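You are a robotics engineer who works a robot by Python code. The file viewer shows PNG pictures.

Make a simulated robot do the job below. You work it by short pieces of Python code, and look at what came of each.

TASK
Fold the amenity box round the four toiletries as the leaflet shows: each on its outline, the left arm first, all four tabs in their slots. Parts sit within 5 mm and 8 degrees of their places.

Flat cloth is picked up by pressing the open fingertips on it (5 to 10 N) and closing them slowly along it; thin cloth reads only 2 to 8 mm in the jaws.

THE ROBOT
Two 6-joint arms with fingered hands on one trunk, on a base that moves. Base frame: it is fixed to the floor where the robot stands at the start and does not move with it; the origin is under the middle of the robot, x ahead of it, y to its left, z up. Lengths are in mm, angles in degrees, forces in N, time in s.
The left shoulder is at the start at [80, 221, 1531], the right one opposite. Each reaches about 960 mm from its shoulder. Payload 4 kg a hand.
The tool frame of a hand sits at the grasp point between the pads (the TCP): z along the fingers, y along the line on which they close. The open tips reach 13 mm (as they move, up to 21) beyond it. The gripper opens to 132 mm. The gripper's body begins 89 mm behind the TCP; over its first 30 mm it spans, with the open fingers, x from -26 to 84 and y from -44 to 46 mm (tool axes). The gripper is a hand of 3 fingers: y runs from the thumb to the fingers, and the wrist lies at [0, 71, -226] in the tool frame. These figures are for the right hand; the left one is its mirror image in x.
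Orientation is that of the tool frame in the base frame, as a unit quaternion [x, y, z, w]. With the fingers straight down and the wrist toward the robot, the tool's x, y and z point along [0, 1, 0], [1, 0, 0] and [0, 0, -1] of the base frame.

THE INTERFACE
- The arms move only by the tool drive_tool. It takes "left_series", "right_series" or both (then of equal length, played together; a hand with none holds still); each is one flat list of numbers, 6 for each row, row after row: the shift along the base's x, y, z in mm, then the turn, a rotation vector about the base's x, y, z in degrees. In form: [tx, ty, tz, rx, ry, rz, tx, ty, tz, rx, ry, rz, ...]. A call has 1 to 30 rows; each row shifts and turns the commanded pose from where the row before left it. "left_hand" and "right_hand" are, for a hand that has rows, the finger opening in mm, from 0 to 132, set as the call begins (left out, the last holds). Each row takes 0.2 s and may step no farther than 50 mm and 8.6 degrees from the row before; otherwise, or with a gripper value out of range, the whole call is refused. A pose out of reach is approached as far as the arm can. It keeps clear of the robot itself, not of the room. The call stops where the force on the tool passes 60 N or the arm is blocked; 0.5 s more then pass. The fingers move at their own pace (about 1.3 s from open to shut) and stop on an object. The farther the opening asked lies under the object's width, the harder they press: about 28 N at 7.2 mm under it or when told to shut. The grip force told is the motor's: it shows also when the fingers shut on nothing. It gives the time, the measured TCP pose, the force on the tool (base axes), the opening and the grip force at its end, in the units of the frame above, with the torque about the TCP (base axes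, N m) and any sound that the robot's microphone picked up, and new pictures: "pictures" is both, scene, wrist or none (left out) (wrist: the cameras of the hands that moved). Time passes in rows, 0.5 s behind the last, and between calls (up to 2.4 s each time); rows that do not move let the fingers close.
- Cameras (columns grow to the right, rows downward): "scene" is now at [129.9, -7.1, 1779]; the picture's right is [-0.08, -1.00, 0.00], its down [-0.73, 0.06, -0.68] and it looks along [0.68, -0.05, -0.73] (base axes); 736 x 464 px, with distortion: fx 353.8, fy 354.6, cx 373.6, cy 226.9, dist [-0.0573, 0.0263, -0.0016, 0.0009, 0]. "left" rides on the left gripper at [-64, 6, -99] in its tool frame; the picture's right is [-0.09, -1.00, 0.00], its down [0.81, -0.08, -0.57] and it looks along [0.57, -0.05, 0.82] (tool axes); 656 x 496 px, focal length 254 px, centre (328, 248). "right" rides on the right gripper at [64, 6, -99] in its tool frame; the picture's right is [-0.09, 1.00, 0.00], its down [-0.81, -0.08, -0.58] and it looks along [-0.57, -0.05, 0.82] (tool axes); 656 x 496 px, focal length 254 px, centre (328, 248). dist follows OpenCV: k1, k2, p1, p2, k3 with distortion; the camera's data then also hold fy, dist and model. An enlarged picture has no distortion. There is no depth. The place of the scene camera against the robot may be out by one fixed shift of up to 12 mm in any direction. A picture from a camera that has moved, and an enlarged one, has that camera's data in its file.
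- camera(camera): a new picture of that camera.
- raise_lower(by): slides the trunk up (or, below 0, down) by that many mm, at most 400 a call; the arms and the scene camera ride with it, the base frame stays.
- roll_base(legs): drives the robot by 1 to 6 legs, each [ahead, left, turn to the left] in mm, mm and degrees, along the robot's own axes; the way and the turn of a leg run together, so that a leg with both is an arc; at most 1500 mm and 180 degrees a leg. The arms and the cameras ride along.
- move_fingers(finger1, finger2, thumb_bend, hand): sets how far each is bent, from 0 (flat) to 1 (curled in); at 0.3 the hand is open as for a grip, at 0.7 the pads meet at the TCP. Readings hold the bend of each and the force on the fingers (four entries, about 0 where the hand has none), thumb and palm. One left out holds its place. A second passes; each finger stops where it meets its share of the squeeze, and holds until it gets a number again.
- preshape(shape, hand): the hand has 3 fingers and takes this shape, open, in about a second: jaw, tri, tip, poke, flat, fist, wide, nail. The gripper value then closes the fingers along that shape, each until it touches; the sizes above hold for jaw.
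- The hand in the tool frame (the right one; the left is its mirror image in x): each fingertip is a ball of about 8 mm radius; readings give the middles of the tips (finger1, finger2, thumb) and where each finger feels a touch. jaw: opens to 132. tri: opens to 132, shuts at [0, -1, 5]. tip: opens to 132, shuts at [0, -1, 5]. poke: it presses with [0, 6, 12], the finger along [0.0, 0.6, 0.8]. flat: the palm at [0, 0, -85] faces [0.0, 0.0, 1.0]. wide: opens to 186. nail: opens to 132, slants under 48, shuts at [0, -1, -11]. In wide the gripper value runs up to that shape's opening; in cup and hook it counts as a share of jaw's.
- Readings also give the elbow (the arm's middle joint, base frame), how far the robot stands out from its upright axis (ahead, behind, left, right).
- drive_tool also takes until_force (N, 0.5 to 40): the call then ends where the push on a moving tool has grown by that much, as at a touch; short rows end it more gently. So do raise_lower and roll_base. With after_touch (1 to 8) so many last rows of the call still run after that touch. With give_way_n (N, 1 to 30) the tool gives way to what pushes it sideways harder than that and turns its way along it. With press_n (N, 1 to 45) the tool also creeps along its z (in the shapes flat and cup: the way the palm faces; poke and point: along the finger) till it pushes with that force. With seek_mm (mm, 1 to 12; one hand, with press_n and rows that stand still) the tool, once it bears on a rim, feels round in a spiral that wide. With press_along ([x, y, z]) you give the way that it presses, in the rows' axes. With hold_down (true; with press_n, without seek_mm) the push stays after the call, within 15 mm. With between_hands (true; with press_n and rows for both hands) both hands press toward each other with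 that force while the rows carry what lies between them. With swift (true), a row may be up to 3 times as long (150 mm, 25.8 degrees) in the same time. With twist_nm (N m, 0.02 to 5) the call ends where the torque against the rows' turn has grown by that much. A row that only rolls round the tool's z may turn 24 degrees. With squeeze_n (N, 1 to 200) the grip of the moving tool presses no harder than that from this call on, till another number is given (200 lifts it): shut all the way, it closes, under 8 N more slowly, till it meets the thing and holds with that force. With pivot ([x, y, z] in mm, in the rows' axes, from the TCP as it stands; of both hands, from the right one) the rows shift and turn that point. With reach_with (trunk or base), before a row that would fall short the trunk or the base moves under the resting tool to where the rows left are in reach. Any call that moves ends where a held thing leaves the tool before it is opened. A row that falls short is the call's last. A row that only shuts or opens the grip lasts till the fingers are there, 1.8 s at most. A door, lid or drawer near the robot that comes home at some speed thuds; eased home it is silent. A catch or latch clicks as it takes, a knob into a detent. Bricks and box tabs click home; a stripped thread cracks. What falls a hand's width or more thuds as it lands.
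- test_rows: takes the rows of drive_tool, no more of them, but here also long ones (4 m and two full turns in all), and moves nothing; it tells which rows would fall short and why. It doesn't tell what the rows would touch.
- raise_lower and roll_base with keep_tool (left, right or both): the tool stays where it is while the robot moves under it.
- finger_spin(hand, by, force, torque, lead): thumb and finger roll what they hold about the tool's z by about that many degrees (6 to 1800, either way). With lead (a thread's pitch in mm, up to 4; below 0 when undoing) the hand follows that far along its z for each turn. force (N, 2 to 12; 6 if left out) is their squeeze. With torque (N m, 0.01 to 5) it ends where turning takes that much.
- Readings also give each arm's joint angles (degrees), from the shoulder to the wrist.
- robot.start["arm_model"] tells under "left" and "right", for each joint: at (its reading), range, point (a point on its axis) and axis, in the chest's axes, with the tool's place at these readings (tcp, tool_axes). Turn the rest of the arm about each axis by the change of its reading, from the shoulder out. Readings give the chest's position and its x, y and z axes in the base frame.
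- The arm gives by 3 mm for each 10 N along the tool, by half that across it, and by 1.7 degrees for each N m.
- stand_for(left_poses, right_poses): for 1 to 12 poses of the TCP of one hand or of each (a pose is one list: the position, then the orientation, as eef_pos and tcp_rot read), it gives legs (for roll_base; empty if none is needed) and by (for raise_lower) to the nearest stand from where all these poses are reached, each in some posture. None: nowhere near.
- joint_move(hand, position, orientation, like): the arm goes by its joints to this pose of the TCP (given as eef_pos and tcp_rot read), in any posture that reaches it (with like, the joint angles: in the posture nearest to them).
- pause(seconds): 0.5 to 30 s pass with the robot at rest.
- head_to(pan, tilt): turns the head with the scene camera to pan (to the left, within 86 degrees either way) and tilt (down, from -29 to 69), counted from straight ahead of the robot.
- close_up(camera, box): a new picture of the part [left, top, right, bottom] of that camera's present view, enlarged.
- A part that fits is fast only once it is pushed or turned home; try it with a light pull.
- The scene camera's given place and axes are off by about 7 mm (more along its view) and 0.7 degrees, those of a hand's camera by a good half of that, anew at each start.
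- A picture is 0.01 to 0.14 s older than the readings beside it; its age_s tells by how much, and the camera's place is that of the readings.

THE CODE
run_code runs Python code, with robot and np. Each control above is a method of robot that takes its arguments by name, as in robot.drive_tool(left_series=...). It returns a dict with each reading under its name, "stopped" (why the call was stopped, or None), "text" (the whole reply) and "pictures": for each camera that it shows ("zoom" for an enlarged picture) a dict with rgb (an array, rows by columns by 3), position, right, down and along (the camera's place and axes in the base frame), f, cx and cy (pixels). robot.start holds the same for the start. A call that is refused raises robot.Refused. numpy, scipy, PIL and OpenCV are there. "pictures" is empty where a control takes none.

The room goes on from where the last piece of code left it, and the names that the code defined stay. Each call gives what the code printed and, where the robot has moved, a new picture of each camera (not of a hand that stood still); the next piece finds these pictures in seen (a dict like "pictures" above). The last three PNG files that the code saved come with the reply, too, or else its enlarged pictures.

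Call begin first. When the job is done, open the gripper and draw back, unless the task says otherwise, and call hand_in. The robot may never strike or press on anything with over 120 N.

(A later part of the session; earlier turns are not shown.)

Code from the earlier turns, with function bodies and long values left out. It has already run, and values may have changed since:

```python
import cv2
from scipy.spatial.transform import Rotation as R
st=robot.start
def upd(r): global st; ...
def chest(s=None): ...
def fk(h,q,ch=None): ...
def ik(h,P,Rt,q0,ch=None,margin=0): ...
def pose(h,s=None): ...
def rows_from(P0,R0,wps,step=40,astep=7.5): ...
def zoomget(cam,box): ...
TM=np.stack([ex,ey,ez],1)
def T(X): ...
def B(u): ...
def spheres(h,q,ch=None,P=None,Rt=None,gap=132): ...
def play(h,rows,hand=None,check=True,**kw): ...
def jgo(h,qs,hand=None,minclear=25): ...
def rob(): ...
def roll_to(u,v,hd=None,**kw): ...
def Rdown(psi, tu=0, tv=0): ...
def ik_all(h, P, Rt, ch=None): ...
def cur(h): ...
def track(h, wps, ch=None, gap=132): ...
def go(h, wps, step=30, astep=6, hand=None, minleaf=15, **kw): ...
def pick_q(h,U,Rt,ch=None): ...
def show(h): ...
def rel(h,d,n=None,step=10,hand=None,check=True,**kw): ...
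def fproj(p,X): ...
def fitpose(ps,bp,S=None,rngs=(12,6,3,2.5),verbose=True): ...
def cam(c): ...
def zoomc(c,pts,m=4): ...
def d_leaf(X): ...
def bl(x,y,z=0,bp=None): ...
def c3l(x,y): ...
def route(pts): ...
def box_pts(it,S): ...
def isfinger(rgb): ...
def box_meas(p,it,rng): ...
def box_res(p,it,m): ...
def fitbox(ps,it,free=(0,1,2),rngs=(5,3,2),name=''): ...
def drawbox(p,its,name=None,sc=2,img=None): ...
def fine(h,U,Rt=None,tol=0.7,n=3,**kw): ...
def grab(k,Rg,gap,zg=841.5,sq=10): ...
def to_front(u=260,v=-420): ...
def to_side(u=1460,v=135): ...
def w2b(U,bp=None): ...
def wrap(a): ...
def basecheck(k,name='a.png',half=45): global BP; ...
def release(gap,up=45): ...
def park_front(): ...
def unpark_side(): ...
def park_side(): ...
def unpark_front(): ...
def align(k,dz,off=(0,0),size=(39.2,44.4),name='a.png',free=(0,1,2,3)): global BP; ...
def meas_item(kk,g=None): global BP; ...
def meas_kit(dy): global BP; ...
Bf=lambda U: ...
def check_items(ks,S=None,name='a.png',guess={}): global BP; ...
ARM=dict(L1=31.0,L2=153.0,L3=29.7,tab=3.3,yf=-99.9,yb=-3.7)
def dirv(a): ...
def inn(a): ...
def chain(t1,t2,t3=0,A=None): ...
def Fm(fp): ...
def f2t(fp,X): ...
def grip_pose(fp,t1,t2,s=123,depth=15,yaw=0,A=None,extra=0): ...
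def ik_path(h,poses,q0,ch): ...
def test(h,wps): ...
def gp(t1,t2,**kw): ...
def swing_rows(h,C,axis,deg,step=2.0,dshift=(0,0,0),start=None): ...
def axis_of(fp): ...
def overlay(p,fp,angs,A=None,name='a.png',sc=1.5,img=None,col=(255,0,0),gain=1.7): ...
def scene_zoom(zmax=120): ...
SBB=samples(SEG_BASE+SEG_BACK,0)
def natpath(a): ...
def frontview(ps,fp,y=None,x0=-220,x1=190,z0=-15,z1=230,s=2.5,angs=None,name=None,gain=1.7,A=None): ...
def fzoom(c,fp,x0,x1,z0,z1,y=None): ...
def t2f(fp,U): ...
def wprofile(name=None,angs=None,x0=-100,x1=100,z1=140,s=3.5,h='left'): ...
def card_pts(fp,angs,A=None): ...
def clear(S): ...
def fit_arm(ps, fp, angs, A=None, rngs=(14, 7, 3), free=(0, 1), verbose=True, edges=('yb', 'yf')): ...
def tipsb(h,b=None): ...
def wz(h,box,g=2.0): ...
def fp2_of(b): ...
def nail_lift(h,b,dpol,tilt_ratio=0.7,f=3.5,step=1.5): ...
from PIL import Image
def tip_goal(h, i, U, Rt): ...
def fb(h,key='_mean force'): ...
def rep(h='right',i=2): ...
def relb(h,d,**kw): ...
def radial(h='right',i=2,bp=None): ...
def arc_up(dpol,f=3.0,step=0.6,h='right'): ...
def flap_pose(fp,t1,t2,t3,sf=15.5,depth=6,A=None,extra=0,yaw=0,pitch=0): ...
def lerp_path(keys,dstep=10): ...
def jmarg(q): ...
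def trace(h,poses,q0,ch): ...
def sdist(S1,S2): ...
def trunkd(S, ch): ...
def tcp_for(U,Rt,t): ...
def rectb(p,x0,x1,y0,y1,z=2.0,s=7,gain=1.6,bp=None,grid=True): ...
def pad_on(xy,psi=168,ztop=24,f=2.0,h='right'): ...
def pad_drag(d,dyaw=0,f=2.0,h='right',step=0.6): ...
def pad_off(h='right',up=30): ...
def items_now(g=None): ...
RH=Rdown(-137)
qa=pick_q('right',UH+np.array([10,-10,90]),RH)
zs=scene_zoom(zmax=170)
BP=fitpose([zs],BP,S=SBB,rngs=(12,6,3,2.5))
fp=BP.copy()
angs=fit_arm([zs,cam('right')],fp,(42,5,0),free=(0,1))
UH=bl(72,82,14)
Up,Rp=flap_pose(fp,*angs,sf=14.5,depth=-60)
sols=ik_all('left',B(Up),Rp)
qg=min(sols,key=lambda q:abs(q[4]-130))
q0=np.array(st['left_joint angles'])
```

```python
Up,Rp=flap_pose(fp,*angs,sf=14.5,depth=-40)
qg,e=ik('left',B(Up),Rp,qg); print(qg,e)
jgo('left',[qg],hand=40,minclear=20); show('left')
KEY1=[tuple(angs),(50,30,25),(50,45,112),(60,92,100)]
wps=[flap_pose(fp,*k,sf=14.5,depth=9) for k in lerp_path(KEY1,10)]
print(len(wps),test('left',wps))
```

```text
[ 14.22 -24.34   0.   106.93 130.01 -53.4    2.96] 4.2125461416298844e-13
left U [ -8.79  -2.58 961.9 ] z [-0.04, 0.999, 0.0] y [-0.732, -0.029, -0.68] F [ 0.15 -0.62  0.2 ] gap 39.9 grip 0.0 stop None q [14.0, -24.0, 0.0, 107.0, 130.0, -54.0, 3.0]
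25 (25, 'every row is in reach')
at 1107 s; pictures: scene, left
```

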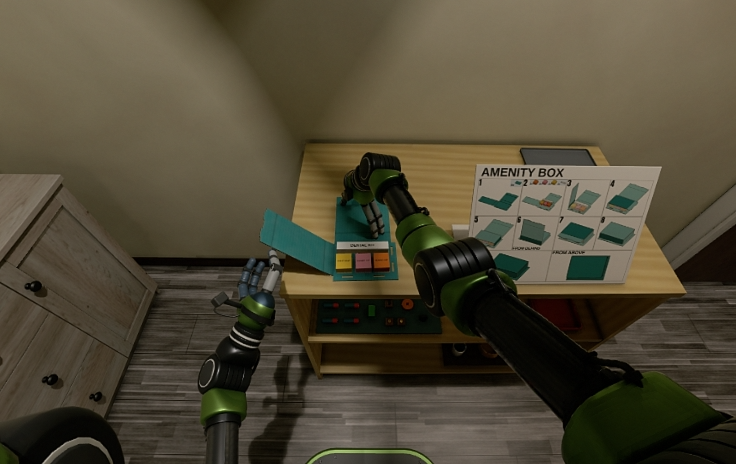

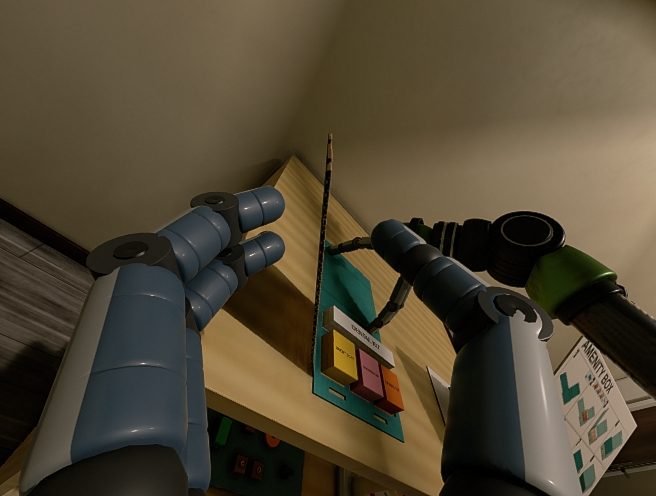

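```python
SF=14.5; DP=9
Ug,Rg=flap_pose(fp,*angs,sf=SF,depth=DP)
go('left',[(Ug,Rg)],step=8,minleaf=-100)
upd(robot.pause(seconds=0.6))
def tipsf(h,fp_=None):
    fp_=fp if fp_ is None else fp_
    P,Rt=pose(h); return np.array([t2f(fp_,P+Rt@np.array(t)) for t in st[h+'_fingertips']])
def flapcoords(h,a,A=None,fp_=None):
    c=chain(*a,A); s=sum(a); X=tipsf(h,fp_)-c[2]
    return np.stack([X@dirv(s),X@inn(s),X[:,1]-(A or ARM)['yf']],1)
print(cur('left')[0],Ug); print(flapcoords('left',angs))
pl=cam('left')
o=overlay(pl,fp,angs,name='b.png',sc=1.5)
c=chain(*angs)
pts=np.array([B(f2t(fp,c[2]+np.array([dx,dy,dz]))) for dx in(-50,50) for dy in (-140,0) for dz in(-40,50)])
zs=zoomc('scene',pts)
overlay(zs,fp,angs,name='a.png',sc=1.3)
```

```text
[-12.99  42.87 968.6 ] [-11.5   42.77 965.26]
[[-279.91  307.12  243.13]
 [-299.53  301.55  230.83]
 [-278.93  348.46  203.36]]
at 1110 s; pictures: scene, left, b.png, a.png
```

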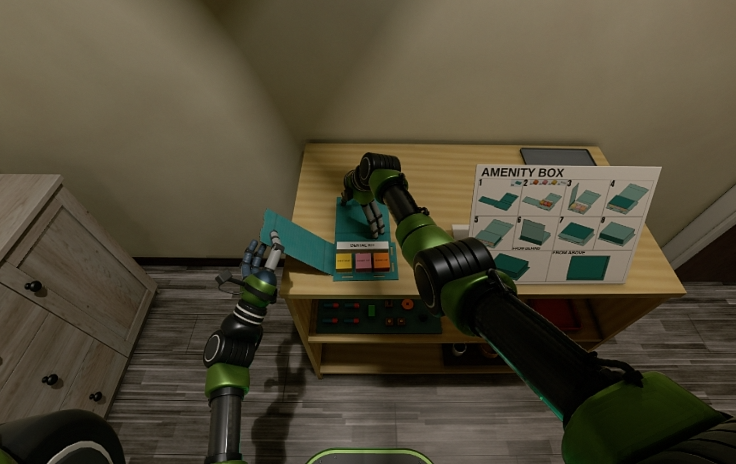

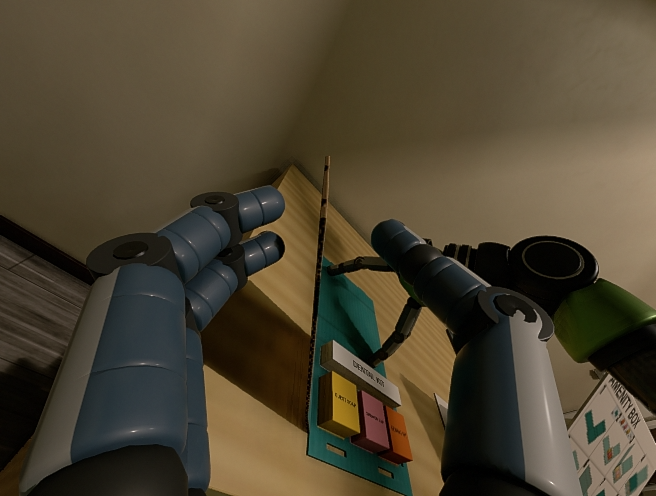

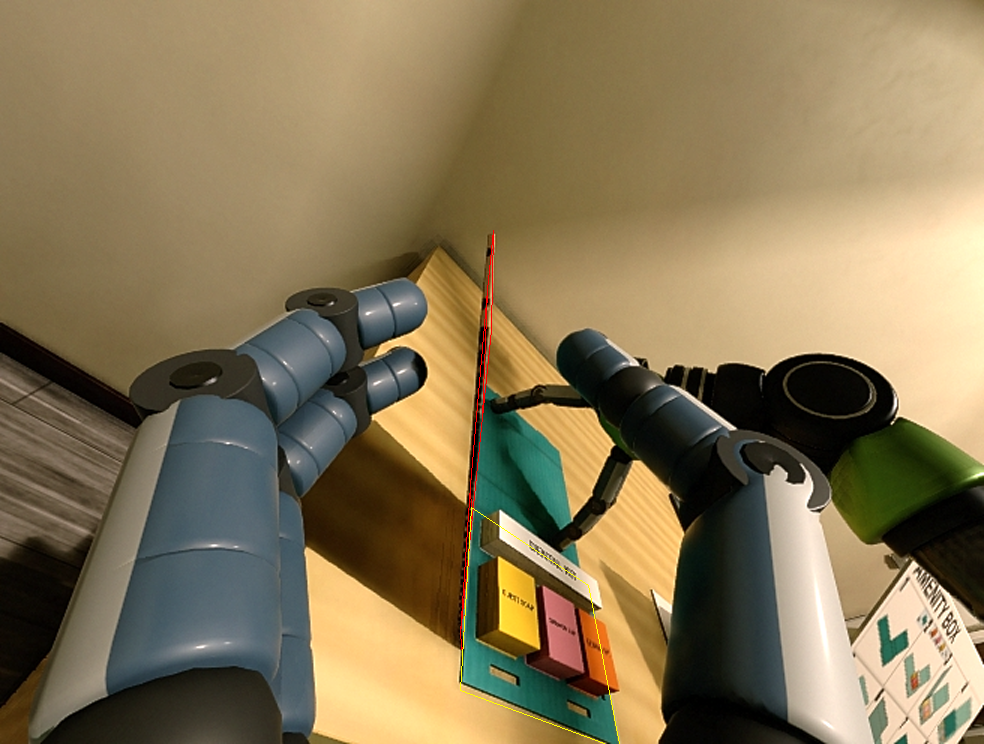

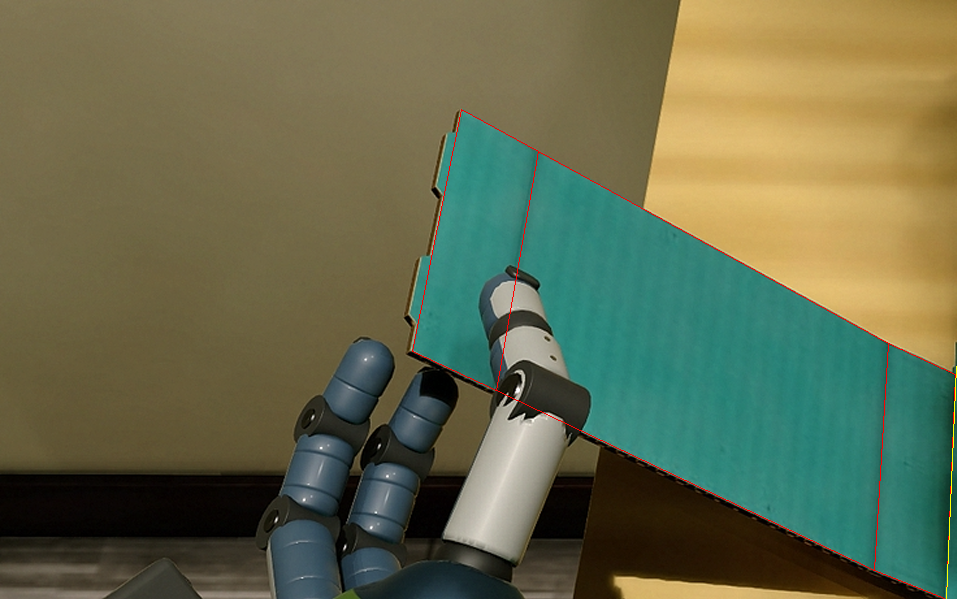

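```python
def tipsf(h,fp_=None):
    fp_=fp if fp_ is None else fp_
    P,Rt=pose(h); return np.array([t2f(fp_,T(P+Rt@np.array(t))) for t in st[h+'_fingertips']])
print(flapcoords('left',angs))
fine('left',Ug,Rg,tol=1.0,n=2)
play('left',[np.zeros(6)]*6,hand=8,check=False,squeeze_n=200); upd(robot.pause(seconds=0.6))
print(cur('left')[0],Ug); print(flapcoords('left',angs), st['left_fingertips'], st['left_finger forces'])
def draw_state(p,a,h='left',name='a.png',sc=1.3,A=None,fp_=None,gain=1.7):
    fp_=fp if fp_ is None else fp_
    overlay(p,fp_,a,A=A,name=name,sc=sc,gain=gain)
    im=np.array(Image.open('/tmp/'+name).convert('RGB')) if os.path.exists('/tmp/'+name) else None
    P,Rt=pose(h)
    for t in st[h+'_fingertips']:
        X=P+Rt@np.array(t); uv=fproj(p,X[None])[0]*sc
        r=8*p['f']/((X-p['position'])@p['along'])*sc
        cv2.circle(im,(int(round(uv[0])),int(round(uv[1]))),int(round(r)),(255,255,0),1)
    Image.fromarray(im).save('/tmp/'+name)
import os
print(os.getcwd(), os.path.exists('/tmp/b.png'), os.path.exists('b.png'))
```

```text
[[ 30.29 -27.21  14.42]
 [  6.49 -28.29  14.28]
 [ 17.7   28.76  13.73]]
[-11.47  43.21 965.9 ] [-11.5   42.77 965.26]
[[ 27.01 -12.52  13.92]
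 [  2.31 -12.31  14.62]
 [ 14.92  11.89  14.  ]] [[-12.2, 11.9, 4.4], [12.5, 11.9, 5.2], [0.1, -12.4, 4.6]] [0.0, 0.0, 0.0, 0.0, 0.0, 0.0]
/workdir/runs/start0 False True
at 1114 s; pictures: scene, left
```

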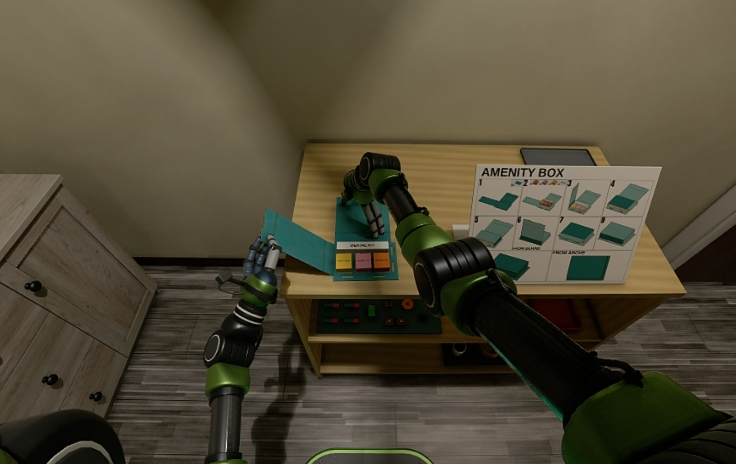

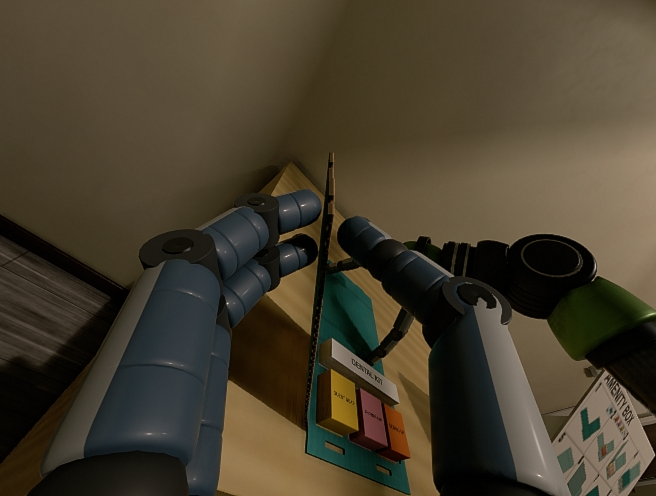

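```python
def draw_state(p,a,h='left',name='a.png',sc=1.3,A=None,fp_=None,gain=1.7):
    fp_=fp if fp_ is None else fp_; A=A or ARM
    im=cv2.resize(np.clip(p['rgb']*gain,0,255).astype(np.uint8),None,fx=sc,fy=sc,interpolation=cv2.INTER_CUBIC)
    def pr(X): return (fproj(p,np.atleast_2d(X))+0.5)*sc-0.5
    def line(a_,b_,col):
        X=np.array([B(f2t(fp_,a_+(b_-a_)*t)) for t in np.linspace(0,1,12)])
        if ((X-p['position'])@p['along']).min()<10: return
        cv2.polylines(im,[np.round(pr(X)).astype(np.int32)],False,col,1)
    if a is not None:
        c=chain(*a,A); yf=np.array([0,A['yf'],0]); yb=np.array([0,A['yb'],0])
        for i in range(3): line(c[i]+yf,c[i+1]+yf,(255,0,0)); line(c[i]+yb,c[i+1]+yb,(255,0,0))
        for i in range(4): line(c[i]+yf,c[i]+yb,(255,0,0))
    for hh in ([h] if isinstance(h,str) else (h or [])):
        P,Rt=pose(hh)
        for t in st[hh+'_fingertips']:
            X=P+Rt@np.array(t); d=(X-p['position'])@p['along']
            if d<10: continue
            uv=pr(X)[0]; r=8*p['f']/d*sc
            cv2.circle(im,(int(round(uv[0])),int(round(uv[1]))),int(round(r)),(255,255,0),1)
    if name: Image.fromarray(im).save(name)
    return im
def flap_zoom(a,c='scene',A=None,fp_=None,m=45):
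    fp_=fp if fp_ is None else fp_; A=A or ARM
    cc=chain(*a,A)
    pts=np.array([B(f2t(fp_,cc[2]+np.array([dx,A['yf']+dy,dz]))) for dx in(-m,m) for dy in (-25,80) for dz in(-m,m)])
    return zoomc(c,pts)
zs=flap_zoom(angs); draw_state(zs,angs,name='a.png')
zl=zoomget('left',(260,140,400,290)); draw_state(zl,angs,name='b.png')
```

```text
at 1114 s; pictures: a.png, b.png
```

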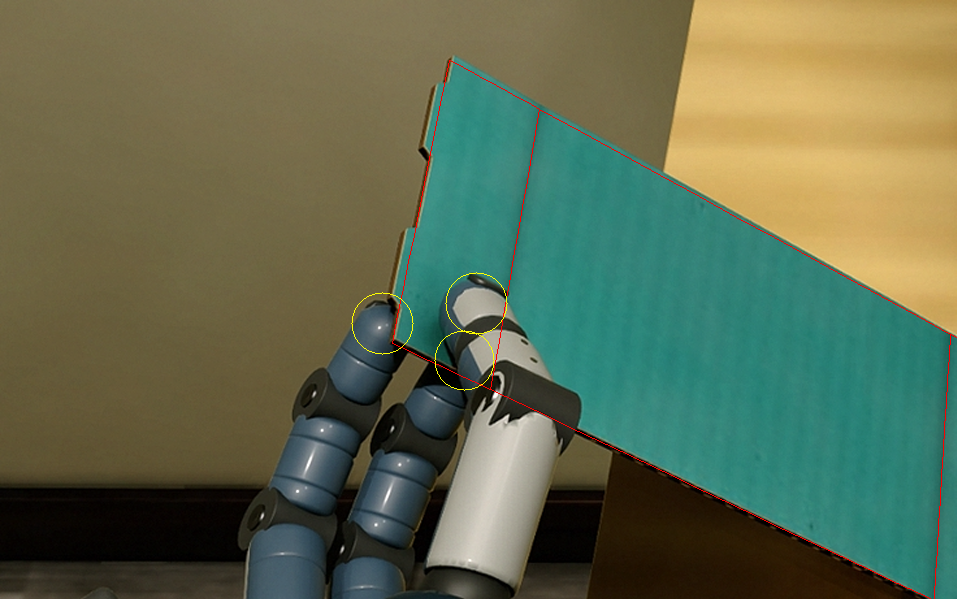

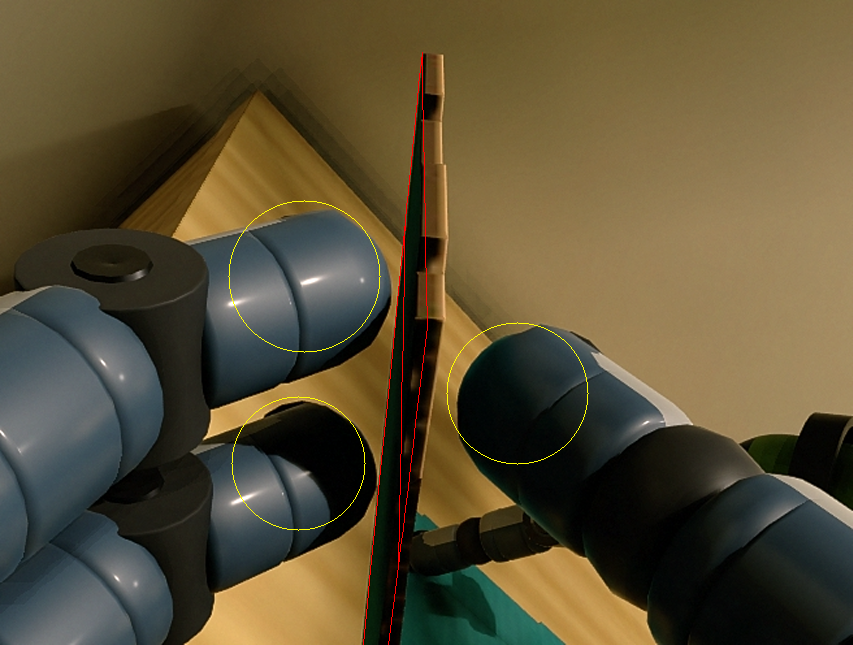

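```python
def flap_pose(fp,t1,t2,t3,sf=14,depth=12,A=None,extra=0,yaw=0,side=1):
    """thumb/finger mid point (tool (0,0,5)) at sf from the crease, 'depth' in from the edge; yaw>0: wrist toward the flap's end"""
    A=A or ARM
    c=chain(t1,t2,t3,A); a=t1+t2+t3
    d=dirv(a); n=inn(a)
    P=c[2]+sf*d-1.0*n+np.array([0,A['yf']+depth,0])
    y=-inn(a+extra); dd=dirv(a+extra)
    z=np.cos(np.radians(yaw))*np.array([0,1.0,0])-np.sin(np.radians(yaw))*dd
    Rf=np.stack([np.cross(y,z),y,z],1)
    P=P-5*z
    return f2t(fp,P), TM@Fm(fp)@Rf
SF=14.0; DP=12; YW=20
KEYA=[tuple(angs),(50,30,25),(50,45,112)]
wps=[flap_pose(fp,*k,sf=SF,depth=DP,yaw=YW) for k in lerp_path(KEYA,10)]
print(track('left',wps,gap=10)); print(len(wps),test('left',wps))
```

```text
(array([  48.56,  -66.  ,    0.  ,  120.83,  139.05,  -19.14, -172.  ]), np.float64(0.0), {'leaf': 431, 'wall': 572, 'table': 111, 'card': 31}, np.float64(237.4))
18 (19, 'every row is in reach')
at 1114 s; pictures: scene
```

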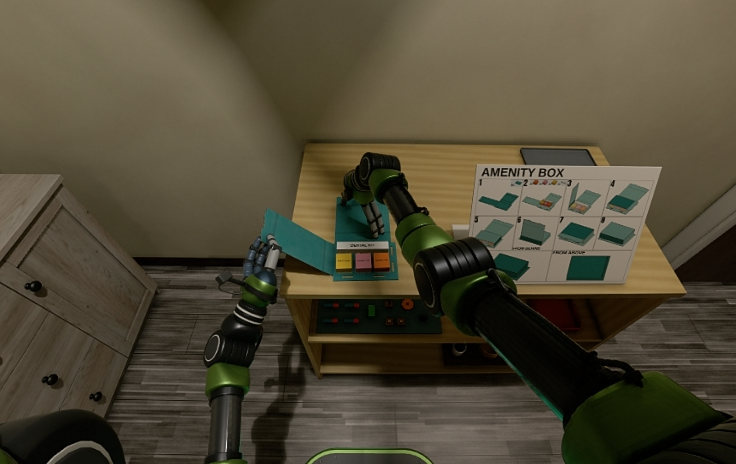

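```python
KEYX=KEYA+[(50,45,135)]
ks=lerp_path(KEYX,12)
wps=[flap_pose(fp,*k,sf=SF,depth=DP,yaw=YW) for k in ks]
qs,ok=trace('left',wps,st['left_joint angles'],chest())
SR=spheres('right',np.array(st['right_joint angles']))
for k,q in zip(ks,qs):
    S=spheres('left',q,gap=10); print(np.round(k),np.round(q),round(jmarg(q)),np.round(sdist(S,SR)),round(trunkd(S,chest())))
print(ok,test('left',wps))
play('left',[np.zeros(6)]*3,hand=16,check=False)
go('left',[wps[0]],step=6,astep=3,minleaf=-100)
fine('left',*wps[0],tol=0.8,n=2)
play('left',[np.zeros(6)]*4,hand=7,check=False); upd(robot.pause(seconds=0.6))
print(flapcoords('left',angs), st['left_finger forces'])
zs=flap_zoom(angs); draw_state(zs,angs,name='a.png');
```

```text
[43.  5.  0.] [ 22. -14.   0. 109. 103. -61.  43.] 38 [212.   5.   2.] 201
[44. 10.  5.] [ 18. -15.   0. 116.  91. -59.  45.] 31 [192.   5.   2.] 202
[46. 15. 10.] [ 13. -16.   0. 121.  77. -56.  48.] 26 [172.   5.   2.] 207
[47. 20. 15.] [  7. -15.   0. 126.  61. -55.  53.] 21 [153.   5.   2.] 214
[49. 25. 20.] [ -1. -14.   0. 128.  45. -56.  58.] 19 [131.   5.   1.] 222
[50. 30. 25.] [ -9. -13.   0. 130.  28. -58.  63.] 17 [105.   3.   1.] 230
[50. 32. 35.] [-14. -11.   0. 130.  15. -62.  65.] 17 [84.  4.  1.] 233
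[50. 33. 44.] [-19.  -9.   0. 129.   3. -67.  65.] 18 [61.  4.  1.] 234
[50. 35. 54.] [-24.  -8.   0. 127.  -8. -71.  64.] 20 [42.  4.  1.] 233
[50. 37. 64.] [-28.  -6.   0. 124. -18. -75.  62.] 23 [31.  4.  1.] 230
[50. 38. 73.] [-32.  -5.   0. 121. -27. -78.  59.] 26 [29.  4.  1.] 228
[50. 40. 83.] [-35.  -4.   0. 117. -36. -81.  56.] 30 [22.  2.  1.] 225
[50. 42. 93.] [-37.  -3.   0. 113. -45. -84.  52.] 31 [13.  2.  1.] 222
[ 50.  43. 102.] [-39.  -2.   0. 108. -53. -85.  49.] 30 [13.  2.  1.] 219
[ 50.  45. 112.] [-41.  -1.   0. 104. -61. -87.  45.] 28 [22.  2.  1.] 218
[ 50.  45. 124.] [-41.  -1.   0. 100. -69. -87.  41.] 28 [39.  2.  1.] 217
[ 50.  45. 135.] [-41.  -2.   0.  97. -77. -87.  37.] 28 [60.  2.  1.] 218
True (18, 'every row is in reach')
[[ 25.11 -12.63  17.68]
 [  3.13 -12.5    8.21]
 [ 14.62  11.18  12.43]] [0.0, 0.0, 0.0, 0.0, 0.1, 0.1]
at 1121 s; pictures: scene, left, a.png
```

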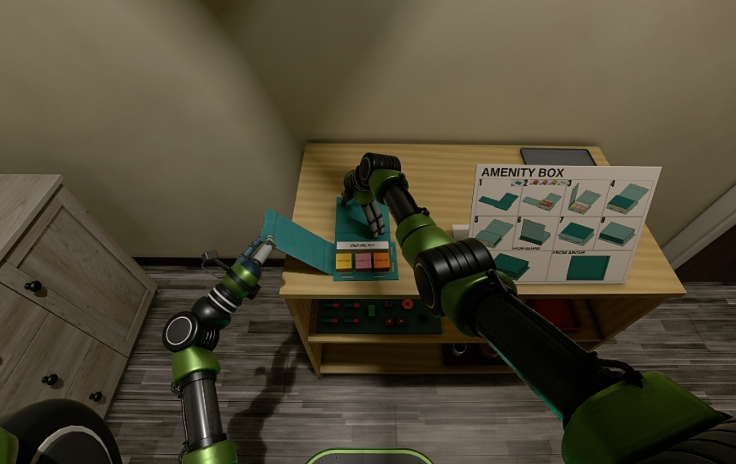

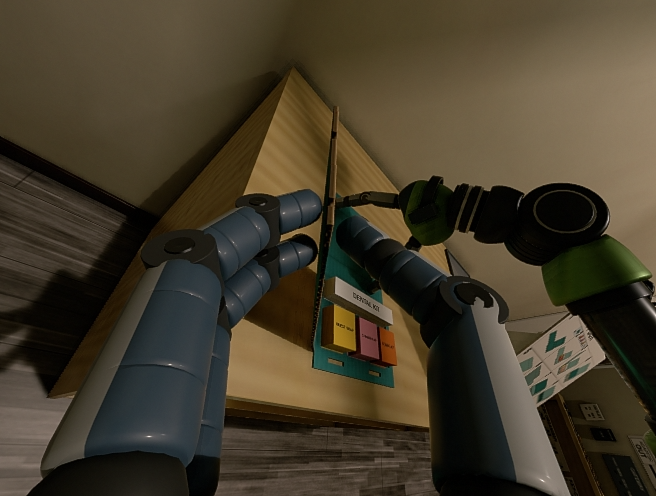

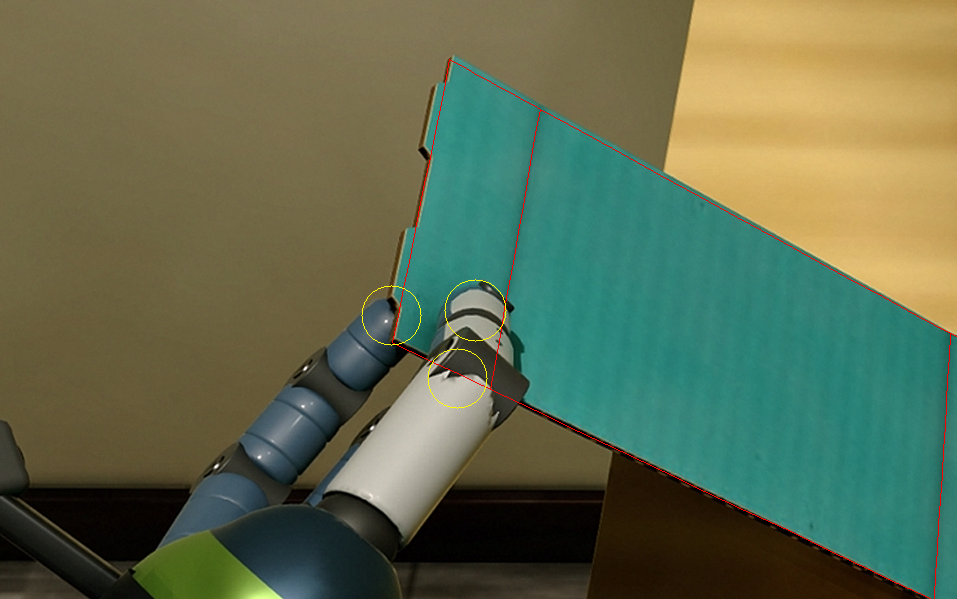

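```python
def ff(h='left',fp_=None):
    fp_=fp if fp_ is None else fp_
    return Fm(fp_).T@TM.T@np.array(st[h+'_mean force']), Fm(fp_).T@TM.T@np.array(st[h+'_ft_torque'])
def rep2(a,h='left',A=None,fp_=None):
    F,Tq=ff(h,fp_); t=a[0]+a[1]
    print(np.round(a),'Ft %.1f Fn %.1f Fy %.1f'%(F@dirv(t),F@inn(t),F[1]),'T',np.round(Tq,2),'ff',st[h+'_finger forces'],'tips',st[h+'_fingertips'],'gap',st[h+'_finger_gap'])
def bend(keys,h='left',dstep=4,A=None,fp_=None,**kw):
    fp_=fp if fp_ is None else fp_
    wps=[flap_pose(fp_,*k,A=A,**kw) for k in lerp_path(keys,dstep)[1:]]
    rows=rows_from(*pose(h),[(B(U),Rt) for U,Rt in wps],step=12,astep=4.5) if False else None
    go(h,wps,step=12,astep=4.5,minleaf=-1000)
    upd(robot.pause(seconds=0.7)); rep2(keys[-1],h,A,fp_)
upd(robot.pause(seconds=0.7)); rep2(angs)
play('left',[np.zeros(6)]*6,hand=0,check=False,squeeze_n=16); upd(robot.pause(seconds=0.7)); rep2(angs)
print(flapcoords('left',angs))
K=[tuple(angs),(51,14,10),(60,24,20)]
for a,b in zip(K[:-1],K[1:]):
    bend([a,b],sf=SF,depth=DP,yaw=YW)
    if abs(ff()[0]).max()>6: break
acur=b
print(flapcoords('left',acur))
draw_state(scene_zoom(zmax=200),acur,name='a.png'); draw_state(cam('left'),acur,name='b.png');
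```

```text
[43.  5.  0.] Ft -0.3 Fn -0.0 Fy 0.1 T [0.01 0.   0.03] ff [0.1, 0.1, 0.1, 0.0, 0.1, 0.0] tips [[-11.9, 11.9, 6.5], [12.0, 11.8, 5.2], [-0.2, -11.9, 5.3]] gap 5.4
[43.  5.  0.] Ft -0.4 Fn 0.5 Fy 1.3 T [ 0.01 -0.01  0.05] ff [8.5, 7.1, 0.0, 0.0, 15.8, 0.0] tips [[-11.7, 6.5, 5.0], [11.4, 8.0, 4.7], [-0.5, -7.0, 4.0]] gap 0.2
[[25.21 -7.23 16.69]
 [ 3.64 -8.74  8.44]
 [15.05  6.26 11.85]]
[51 14 10] Ft -1.0 Fn -0.1 Fy 1.2 T [ 0.01 -0.05  0.03] ff [8.8, 6.9, 0.0, 0.0, 16.0, 0.0] tips [[-11.8, 8.1, 4.5], [12.2, 7.6, 5.4], [-0.5, -7.0, 4.0]] gap 0.2
[60 24 20] Ft 3.1 Fn 0.1 Fy 1.9 T [ 0.01 -0.08  0.05] ff [9.9, 6.2, 0.0, 0.0, 15.3, 0.0] tips [[-12.2, 8.0, 4.5], [12.2, 7.6, 5.4], [-0.5, -7.0, 4.0]] gap 0.2
[[ 24.66 -10.75  13.27]
 [  1.44 -10.24   5.74]
 [ 13.9    4.31   8.82]]
at 1129 s; pictures: scene, left, a.png, b.png
```

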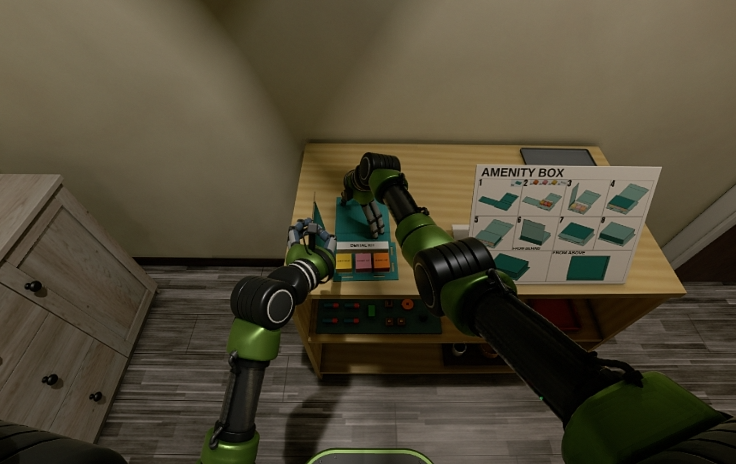

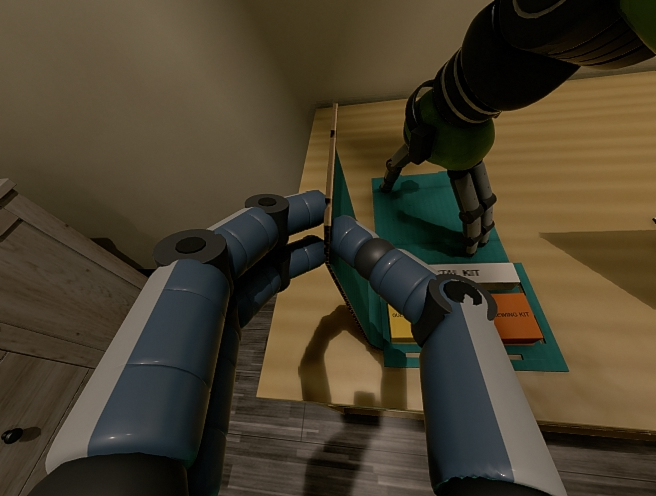

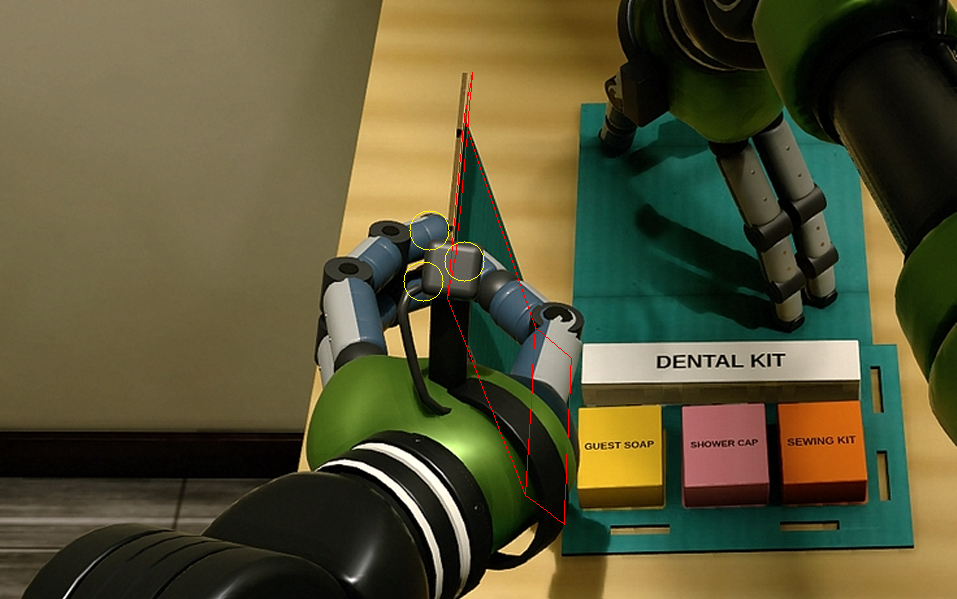

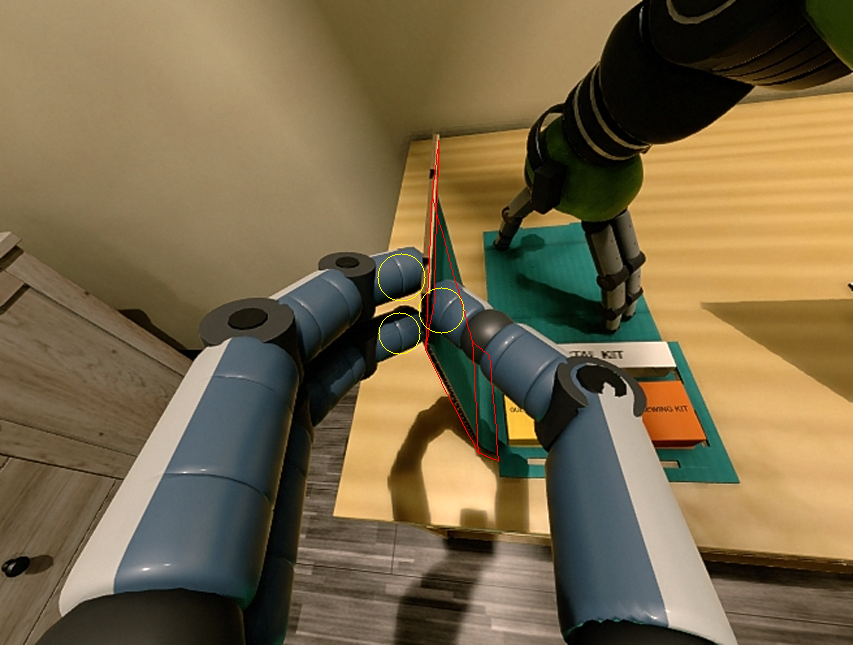

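```python
def rows_between(poses):
    rows=[]
    for (U0,R0),(U1,R1) in zip(poses[:-1],poses[1:]):
        rows.append(np.r_[TM@(np.array(U1)-U0),np.degrees(R.from_matrix(R1@R0.T).as_rotvec())])
    return rows
def bend(keys,h='left',dstep=3.5,A=None,fp_=None,corr=(0,0,0),**kw):
    fp_=fp if fp_ is None else fp_
    wps=[flap_pose(fp_,*k,A=A,**kw) for k in lerp_path(keys,dstep)]
    rows=rows_between(wps)
    c=TM@Fm(fp_)@np.array(corr,float)/len(rows)
    rows=[r+np.r_[c,0,0,0] for r in rows]
    play(h,rows)
    upd(robot.pause(seconds=0.7)); rep2(keys[-1],h,A,fp_)
    print('   ',np.round(flapcoords(h,keys[-1],A,fp_),1).tolist())
K=[(60,24,20),(59,35,45),(58,37,80)]
for a,b in zip(K[:-1],K[1:]):
    bend([a,b],sf=SF,depth=DP,yaw=YW,corr=(0,0.4,0)); acur=b
    if abs(ff()[0]).max()>6: break
draw_state(scene_zoom(zmax=200),acur,name='a.png'); draw_state(cam('left'),acur,name='b.png');
```

```text
[59 35 45] Ft 3.4 Fn 0.2 Fy 2.2 T [ 0.03 -0.05 -0.01] ff [9.9, 7.1, 0.0, 0.0, 14.8, 0.1] tips [[-12.2, 8.0, 4.5], [11.6, 6.0, 4.6], [-0.5, -7.0, 4.0]] gap 0.2
    [[26.1, -9.2, 12.8], [3.7, -7.2, 4.7], [15.3, 5.8, 8.3]]
[58 37 80] Ft 0.9 Fn 0.0 Fy 1.6 T [ 0.05 -0.07  0.02] ff [10.2, 6.4, 0.0, 0.1, 15.5, 0.0] tips [[-12.2, 8.0, 4.5], [12.4, 6.9, 4.6], [-0.5, -7.0, 4.0]] gap 0.2
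    [[26.1, -10.5, 14.3], [3.0, -9.4, 6.1], [15.3, 4.5, 9.9]]
at 1136 s; pictures: scene, left, a.png, b.png
```

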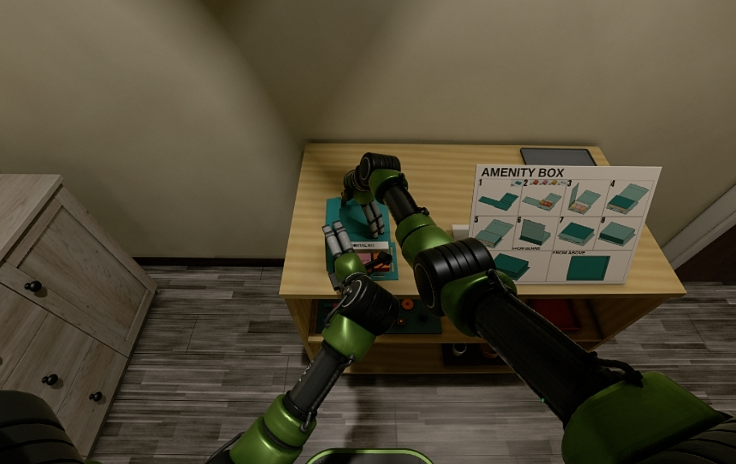

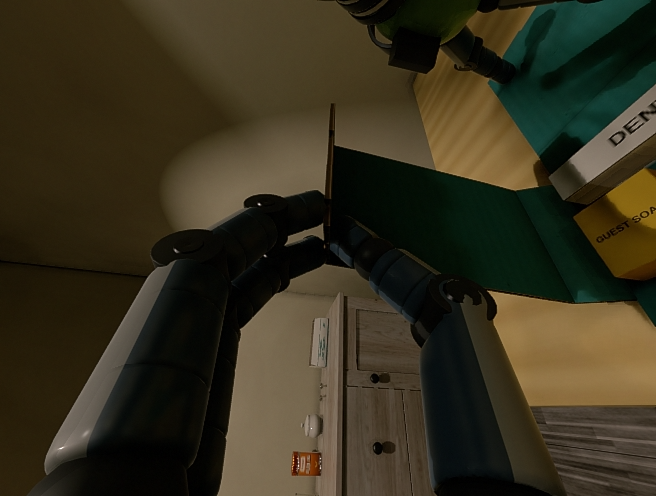

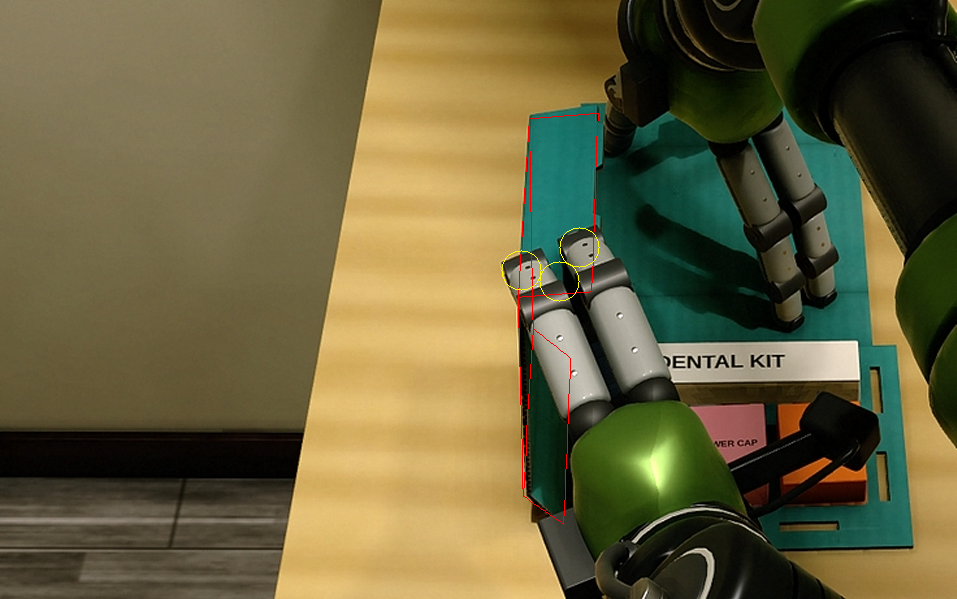

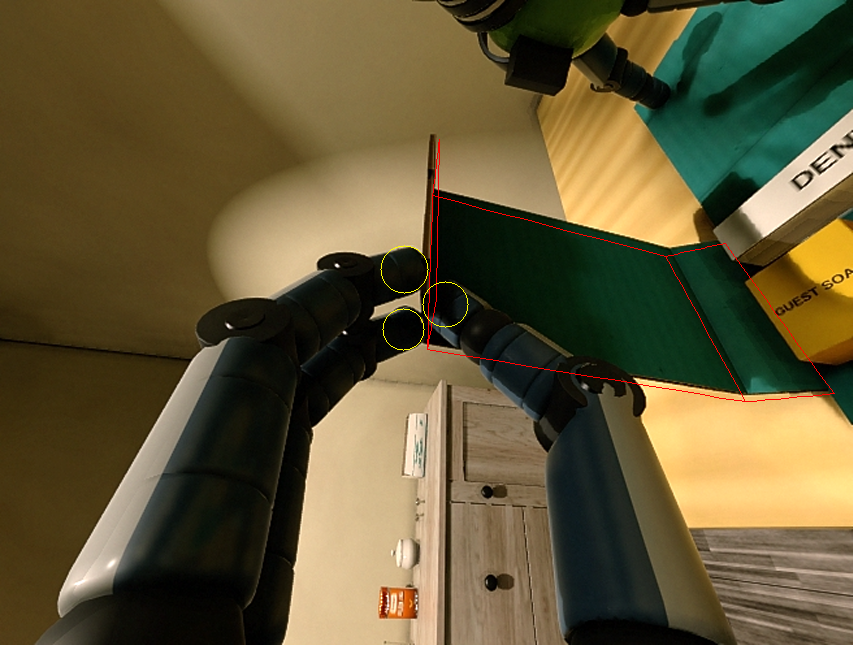

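```python
K=[(58,37,80),(58,38,98),(58,38,112)]
for a,b in zip(K[:-1],K[1:]):
    bend([a,b],sf=SF,depth=DP,yaw=YW,corr=(0,0.3,0)); acur=b
    if abs(ff()[0]).max()>6: break
print(st.get('left_touch'))
draw_state(scene_zoom(zmax=200),acur,name='a.png'); draw_state(cam('left'),acur,name='b.png',gain=2.5);
```

```text
[58 38 98] Ft 1.9 Fn 0.1 Fy -1.1 T [ 0.03 -0.06  0.01] ff [10.2, 7.0, 0.0, 0.0, 15.6, 0.0] tips [[-12.2, 8.0, 4.5], [12.4, 6.9, 4.6], [-0.5, -7.0, 4.0]] gap 0.2
    [[25.0, -10.2, 15.6], [1.8, -9.2, 7.4], [14.1, 4.8, 11.2]]
[ 58  38 112] Ft 1.7 Fn 0.4 Fy 0.7 T [ 0.   -0.04 -0.01] ff [9.9, 6.8, 0.0, 0.0, 15.0, 0.1] tips [[-12.2, 8.0, 4.5], [12.4, 6.9, 4.6], [-0.5, -7.0, 4.0]] gap 0.2
    [[24.8, -8.7, 14.3], [1.6, -7.5, 6.0], [14.0, 6.4, 9.9]]
[[-12.3, 3.0, 5.6], [11.5, 0.9, 4.4], [-0.6, -0.9, 4.4]]
at 1141 s; pictures: scene, left, a.png, b.png
```

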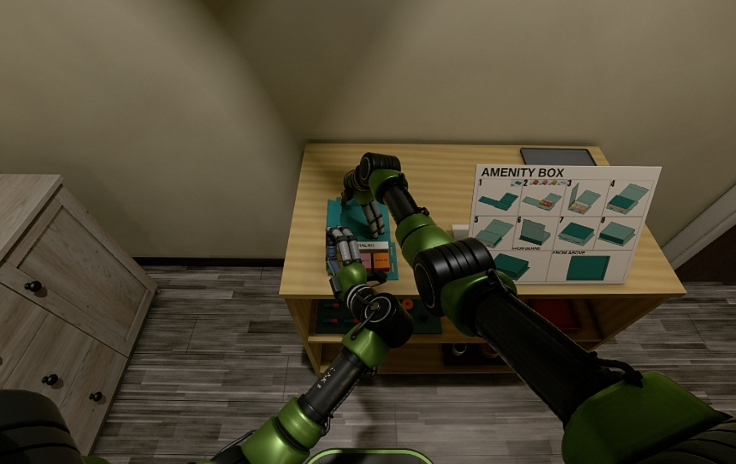

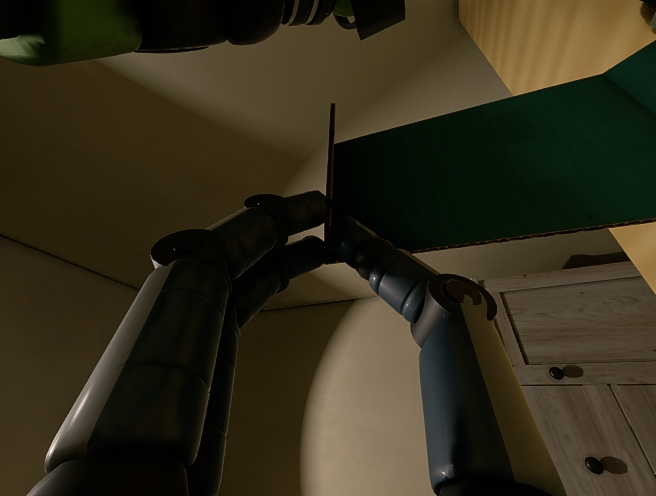

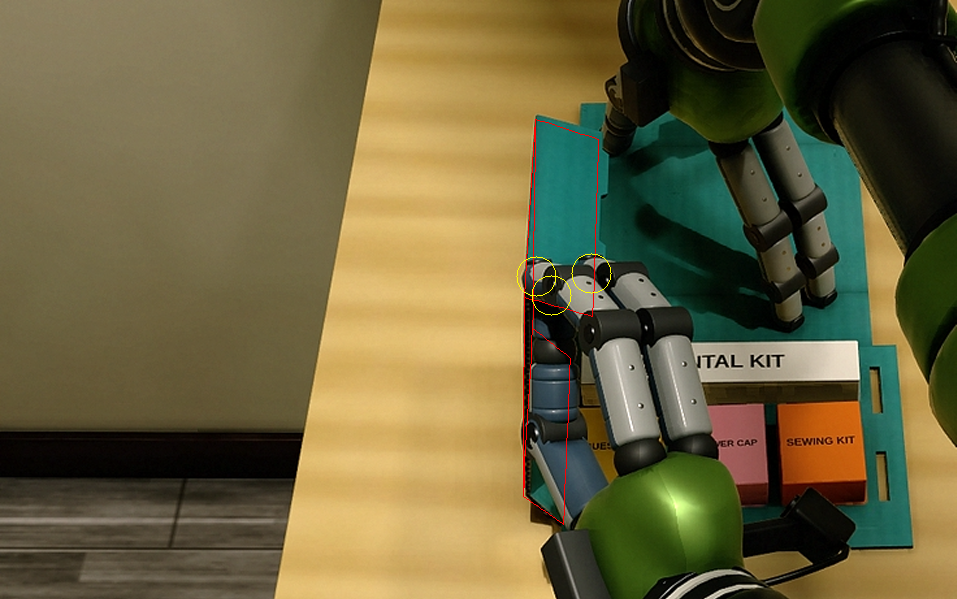

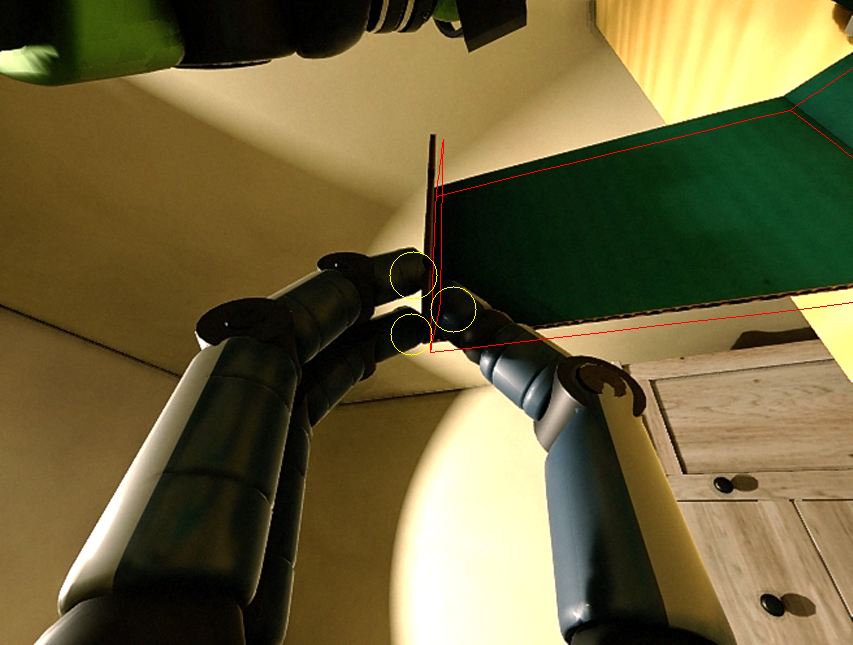

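```python
K=[(58,38,112),(56,34,92),(44,18,90)]
for a,b in zip(K[:-1],K[1:]):
    bend([a,b],sf=SF,depth=DP,yaw=YW); acur=b
play('left',[np.zeros(6)]*5,hand=24,check=False)
# back out along the crease direction
M=TM@Fm(fp)
play('left',[np.r_[M@np.array([0,-8,0]),0,0,0]]*6); upd(robot.pause(seconds=1.0))
zs=scene_zoom(zmax=200); pl=cam('left'); pr_=cam('right')
a=fit_arm([zs,pl,pr_],fp,acur,free=(0,1,2)); print(a)
draw_state(zs,a,name='a.png'); draw_state(pl,a,name='b.png',gain=2.5);
```

```text
[56 34 92] Ft -0.9 Fn 0.1 Fy 0.1 T [-0.03 -0.05 -0.01] ff [9.1, 6.5, 0.0, 0.1, 16.4, 0.1] tips [[-12.2, 8.0, 4.5], [12.4, 6.9, 4.6], [-0.5, -7.0, 4.0]] gap 0.2
    [[25.1, -10.0, 15.8], [1.9, -9.0, 7.5], [14.2, 5.0, 11.3]]
[44 18 90] Ft -2.2 Fn 0.2 Fy 1.6 T [-0.01 -0.09  0.03] ff [9.1, 5.6, 0.0, 0.1, 17.0, 0.0] tips [[-12.0, 7.7, 4.9], [12.6, 6.6, 3.5], [-0.5, -7.0, 4.0]] gap 0.2
    [[25.4, -9.7, 15.5], [2.8, -8.7, 5.7], [15.0, 4.9, 10.6]]
arm [46.9 16.4 23. ] sum 63.3 n 84 med 0.85
[46.91 16.43 22.95]
at 1151 s; pictures: scene, left, a.png, b.png
```

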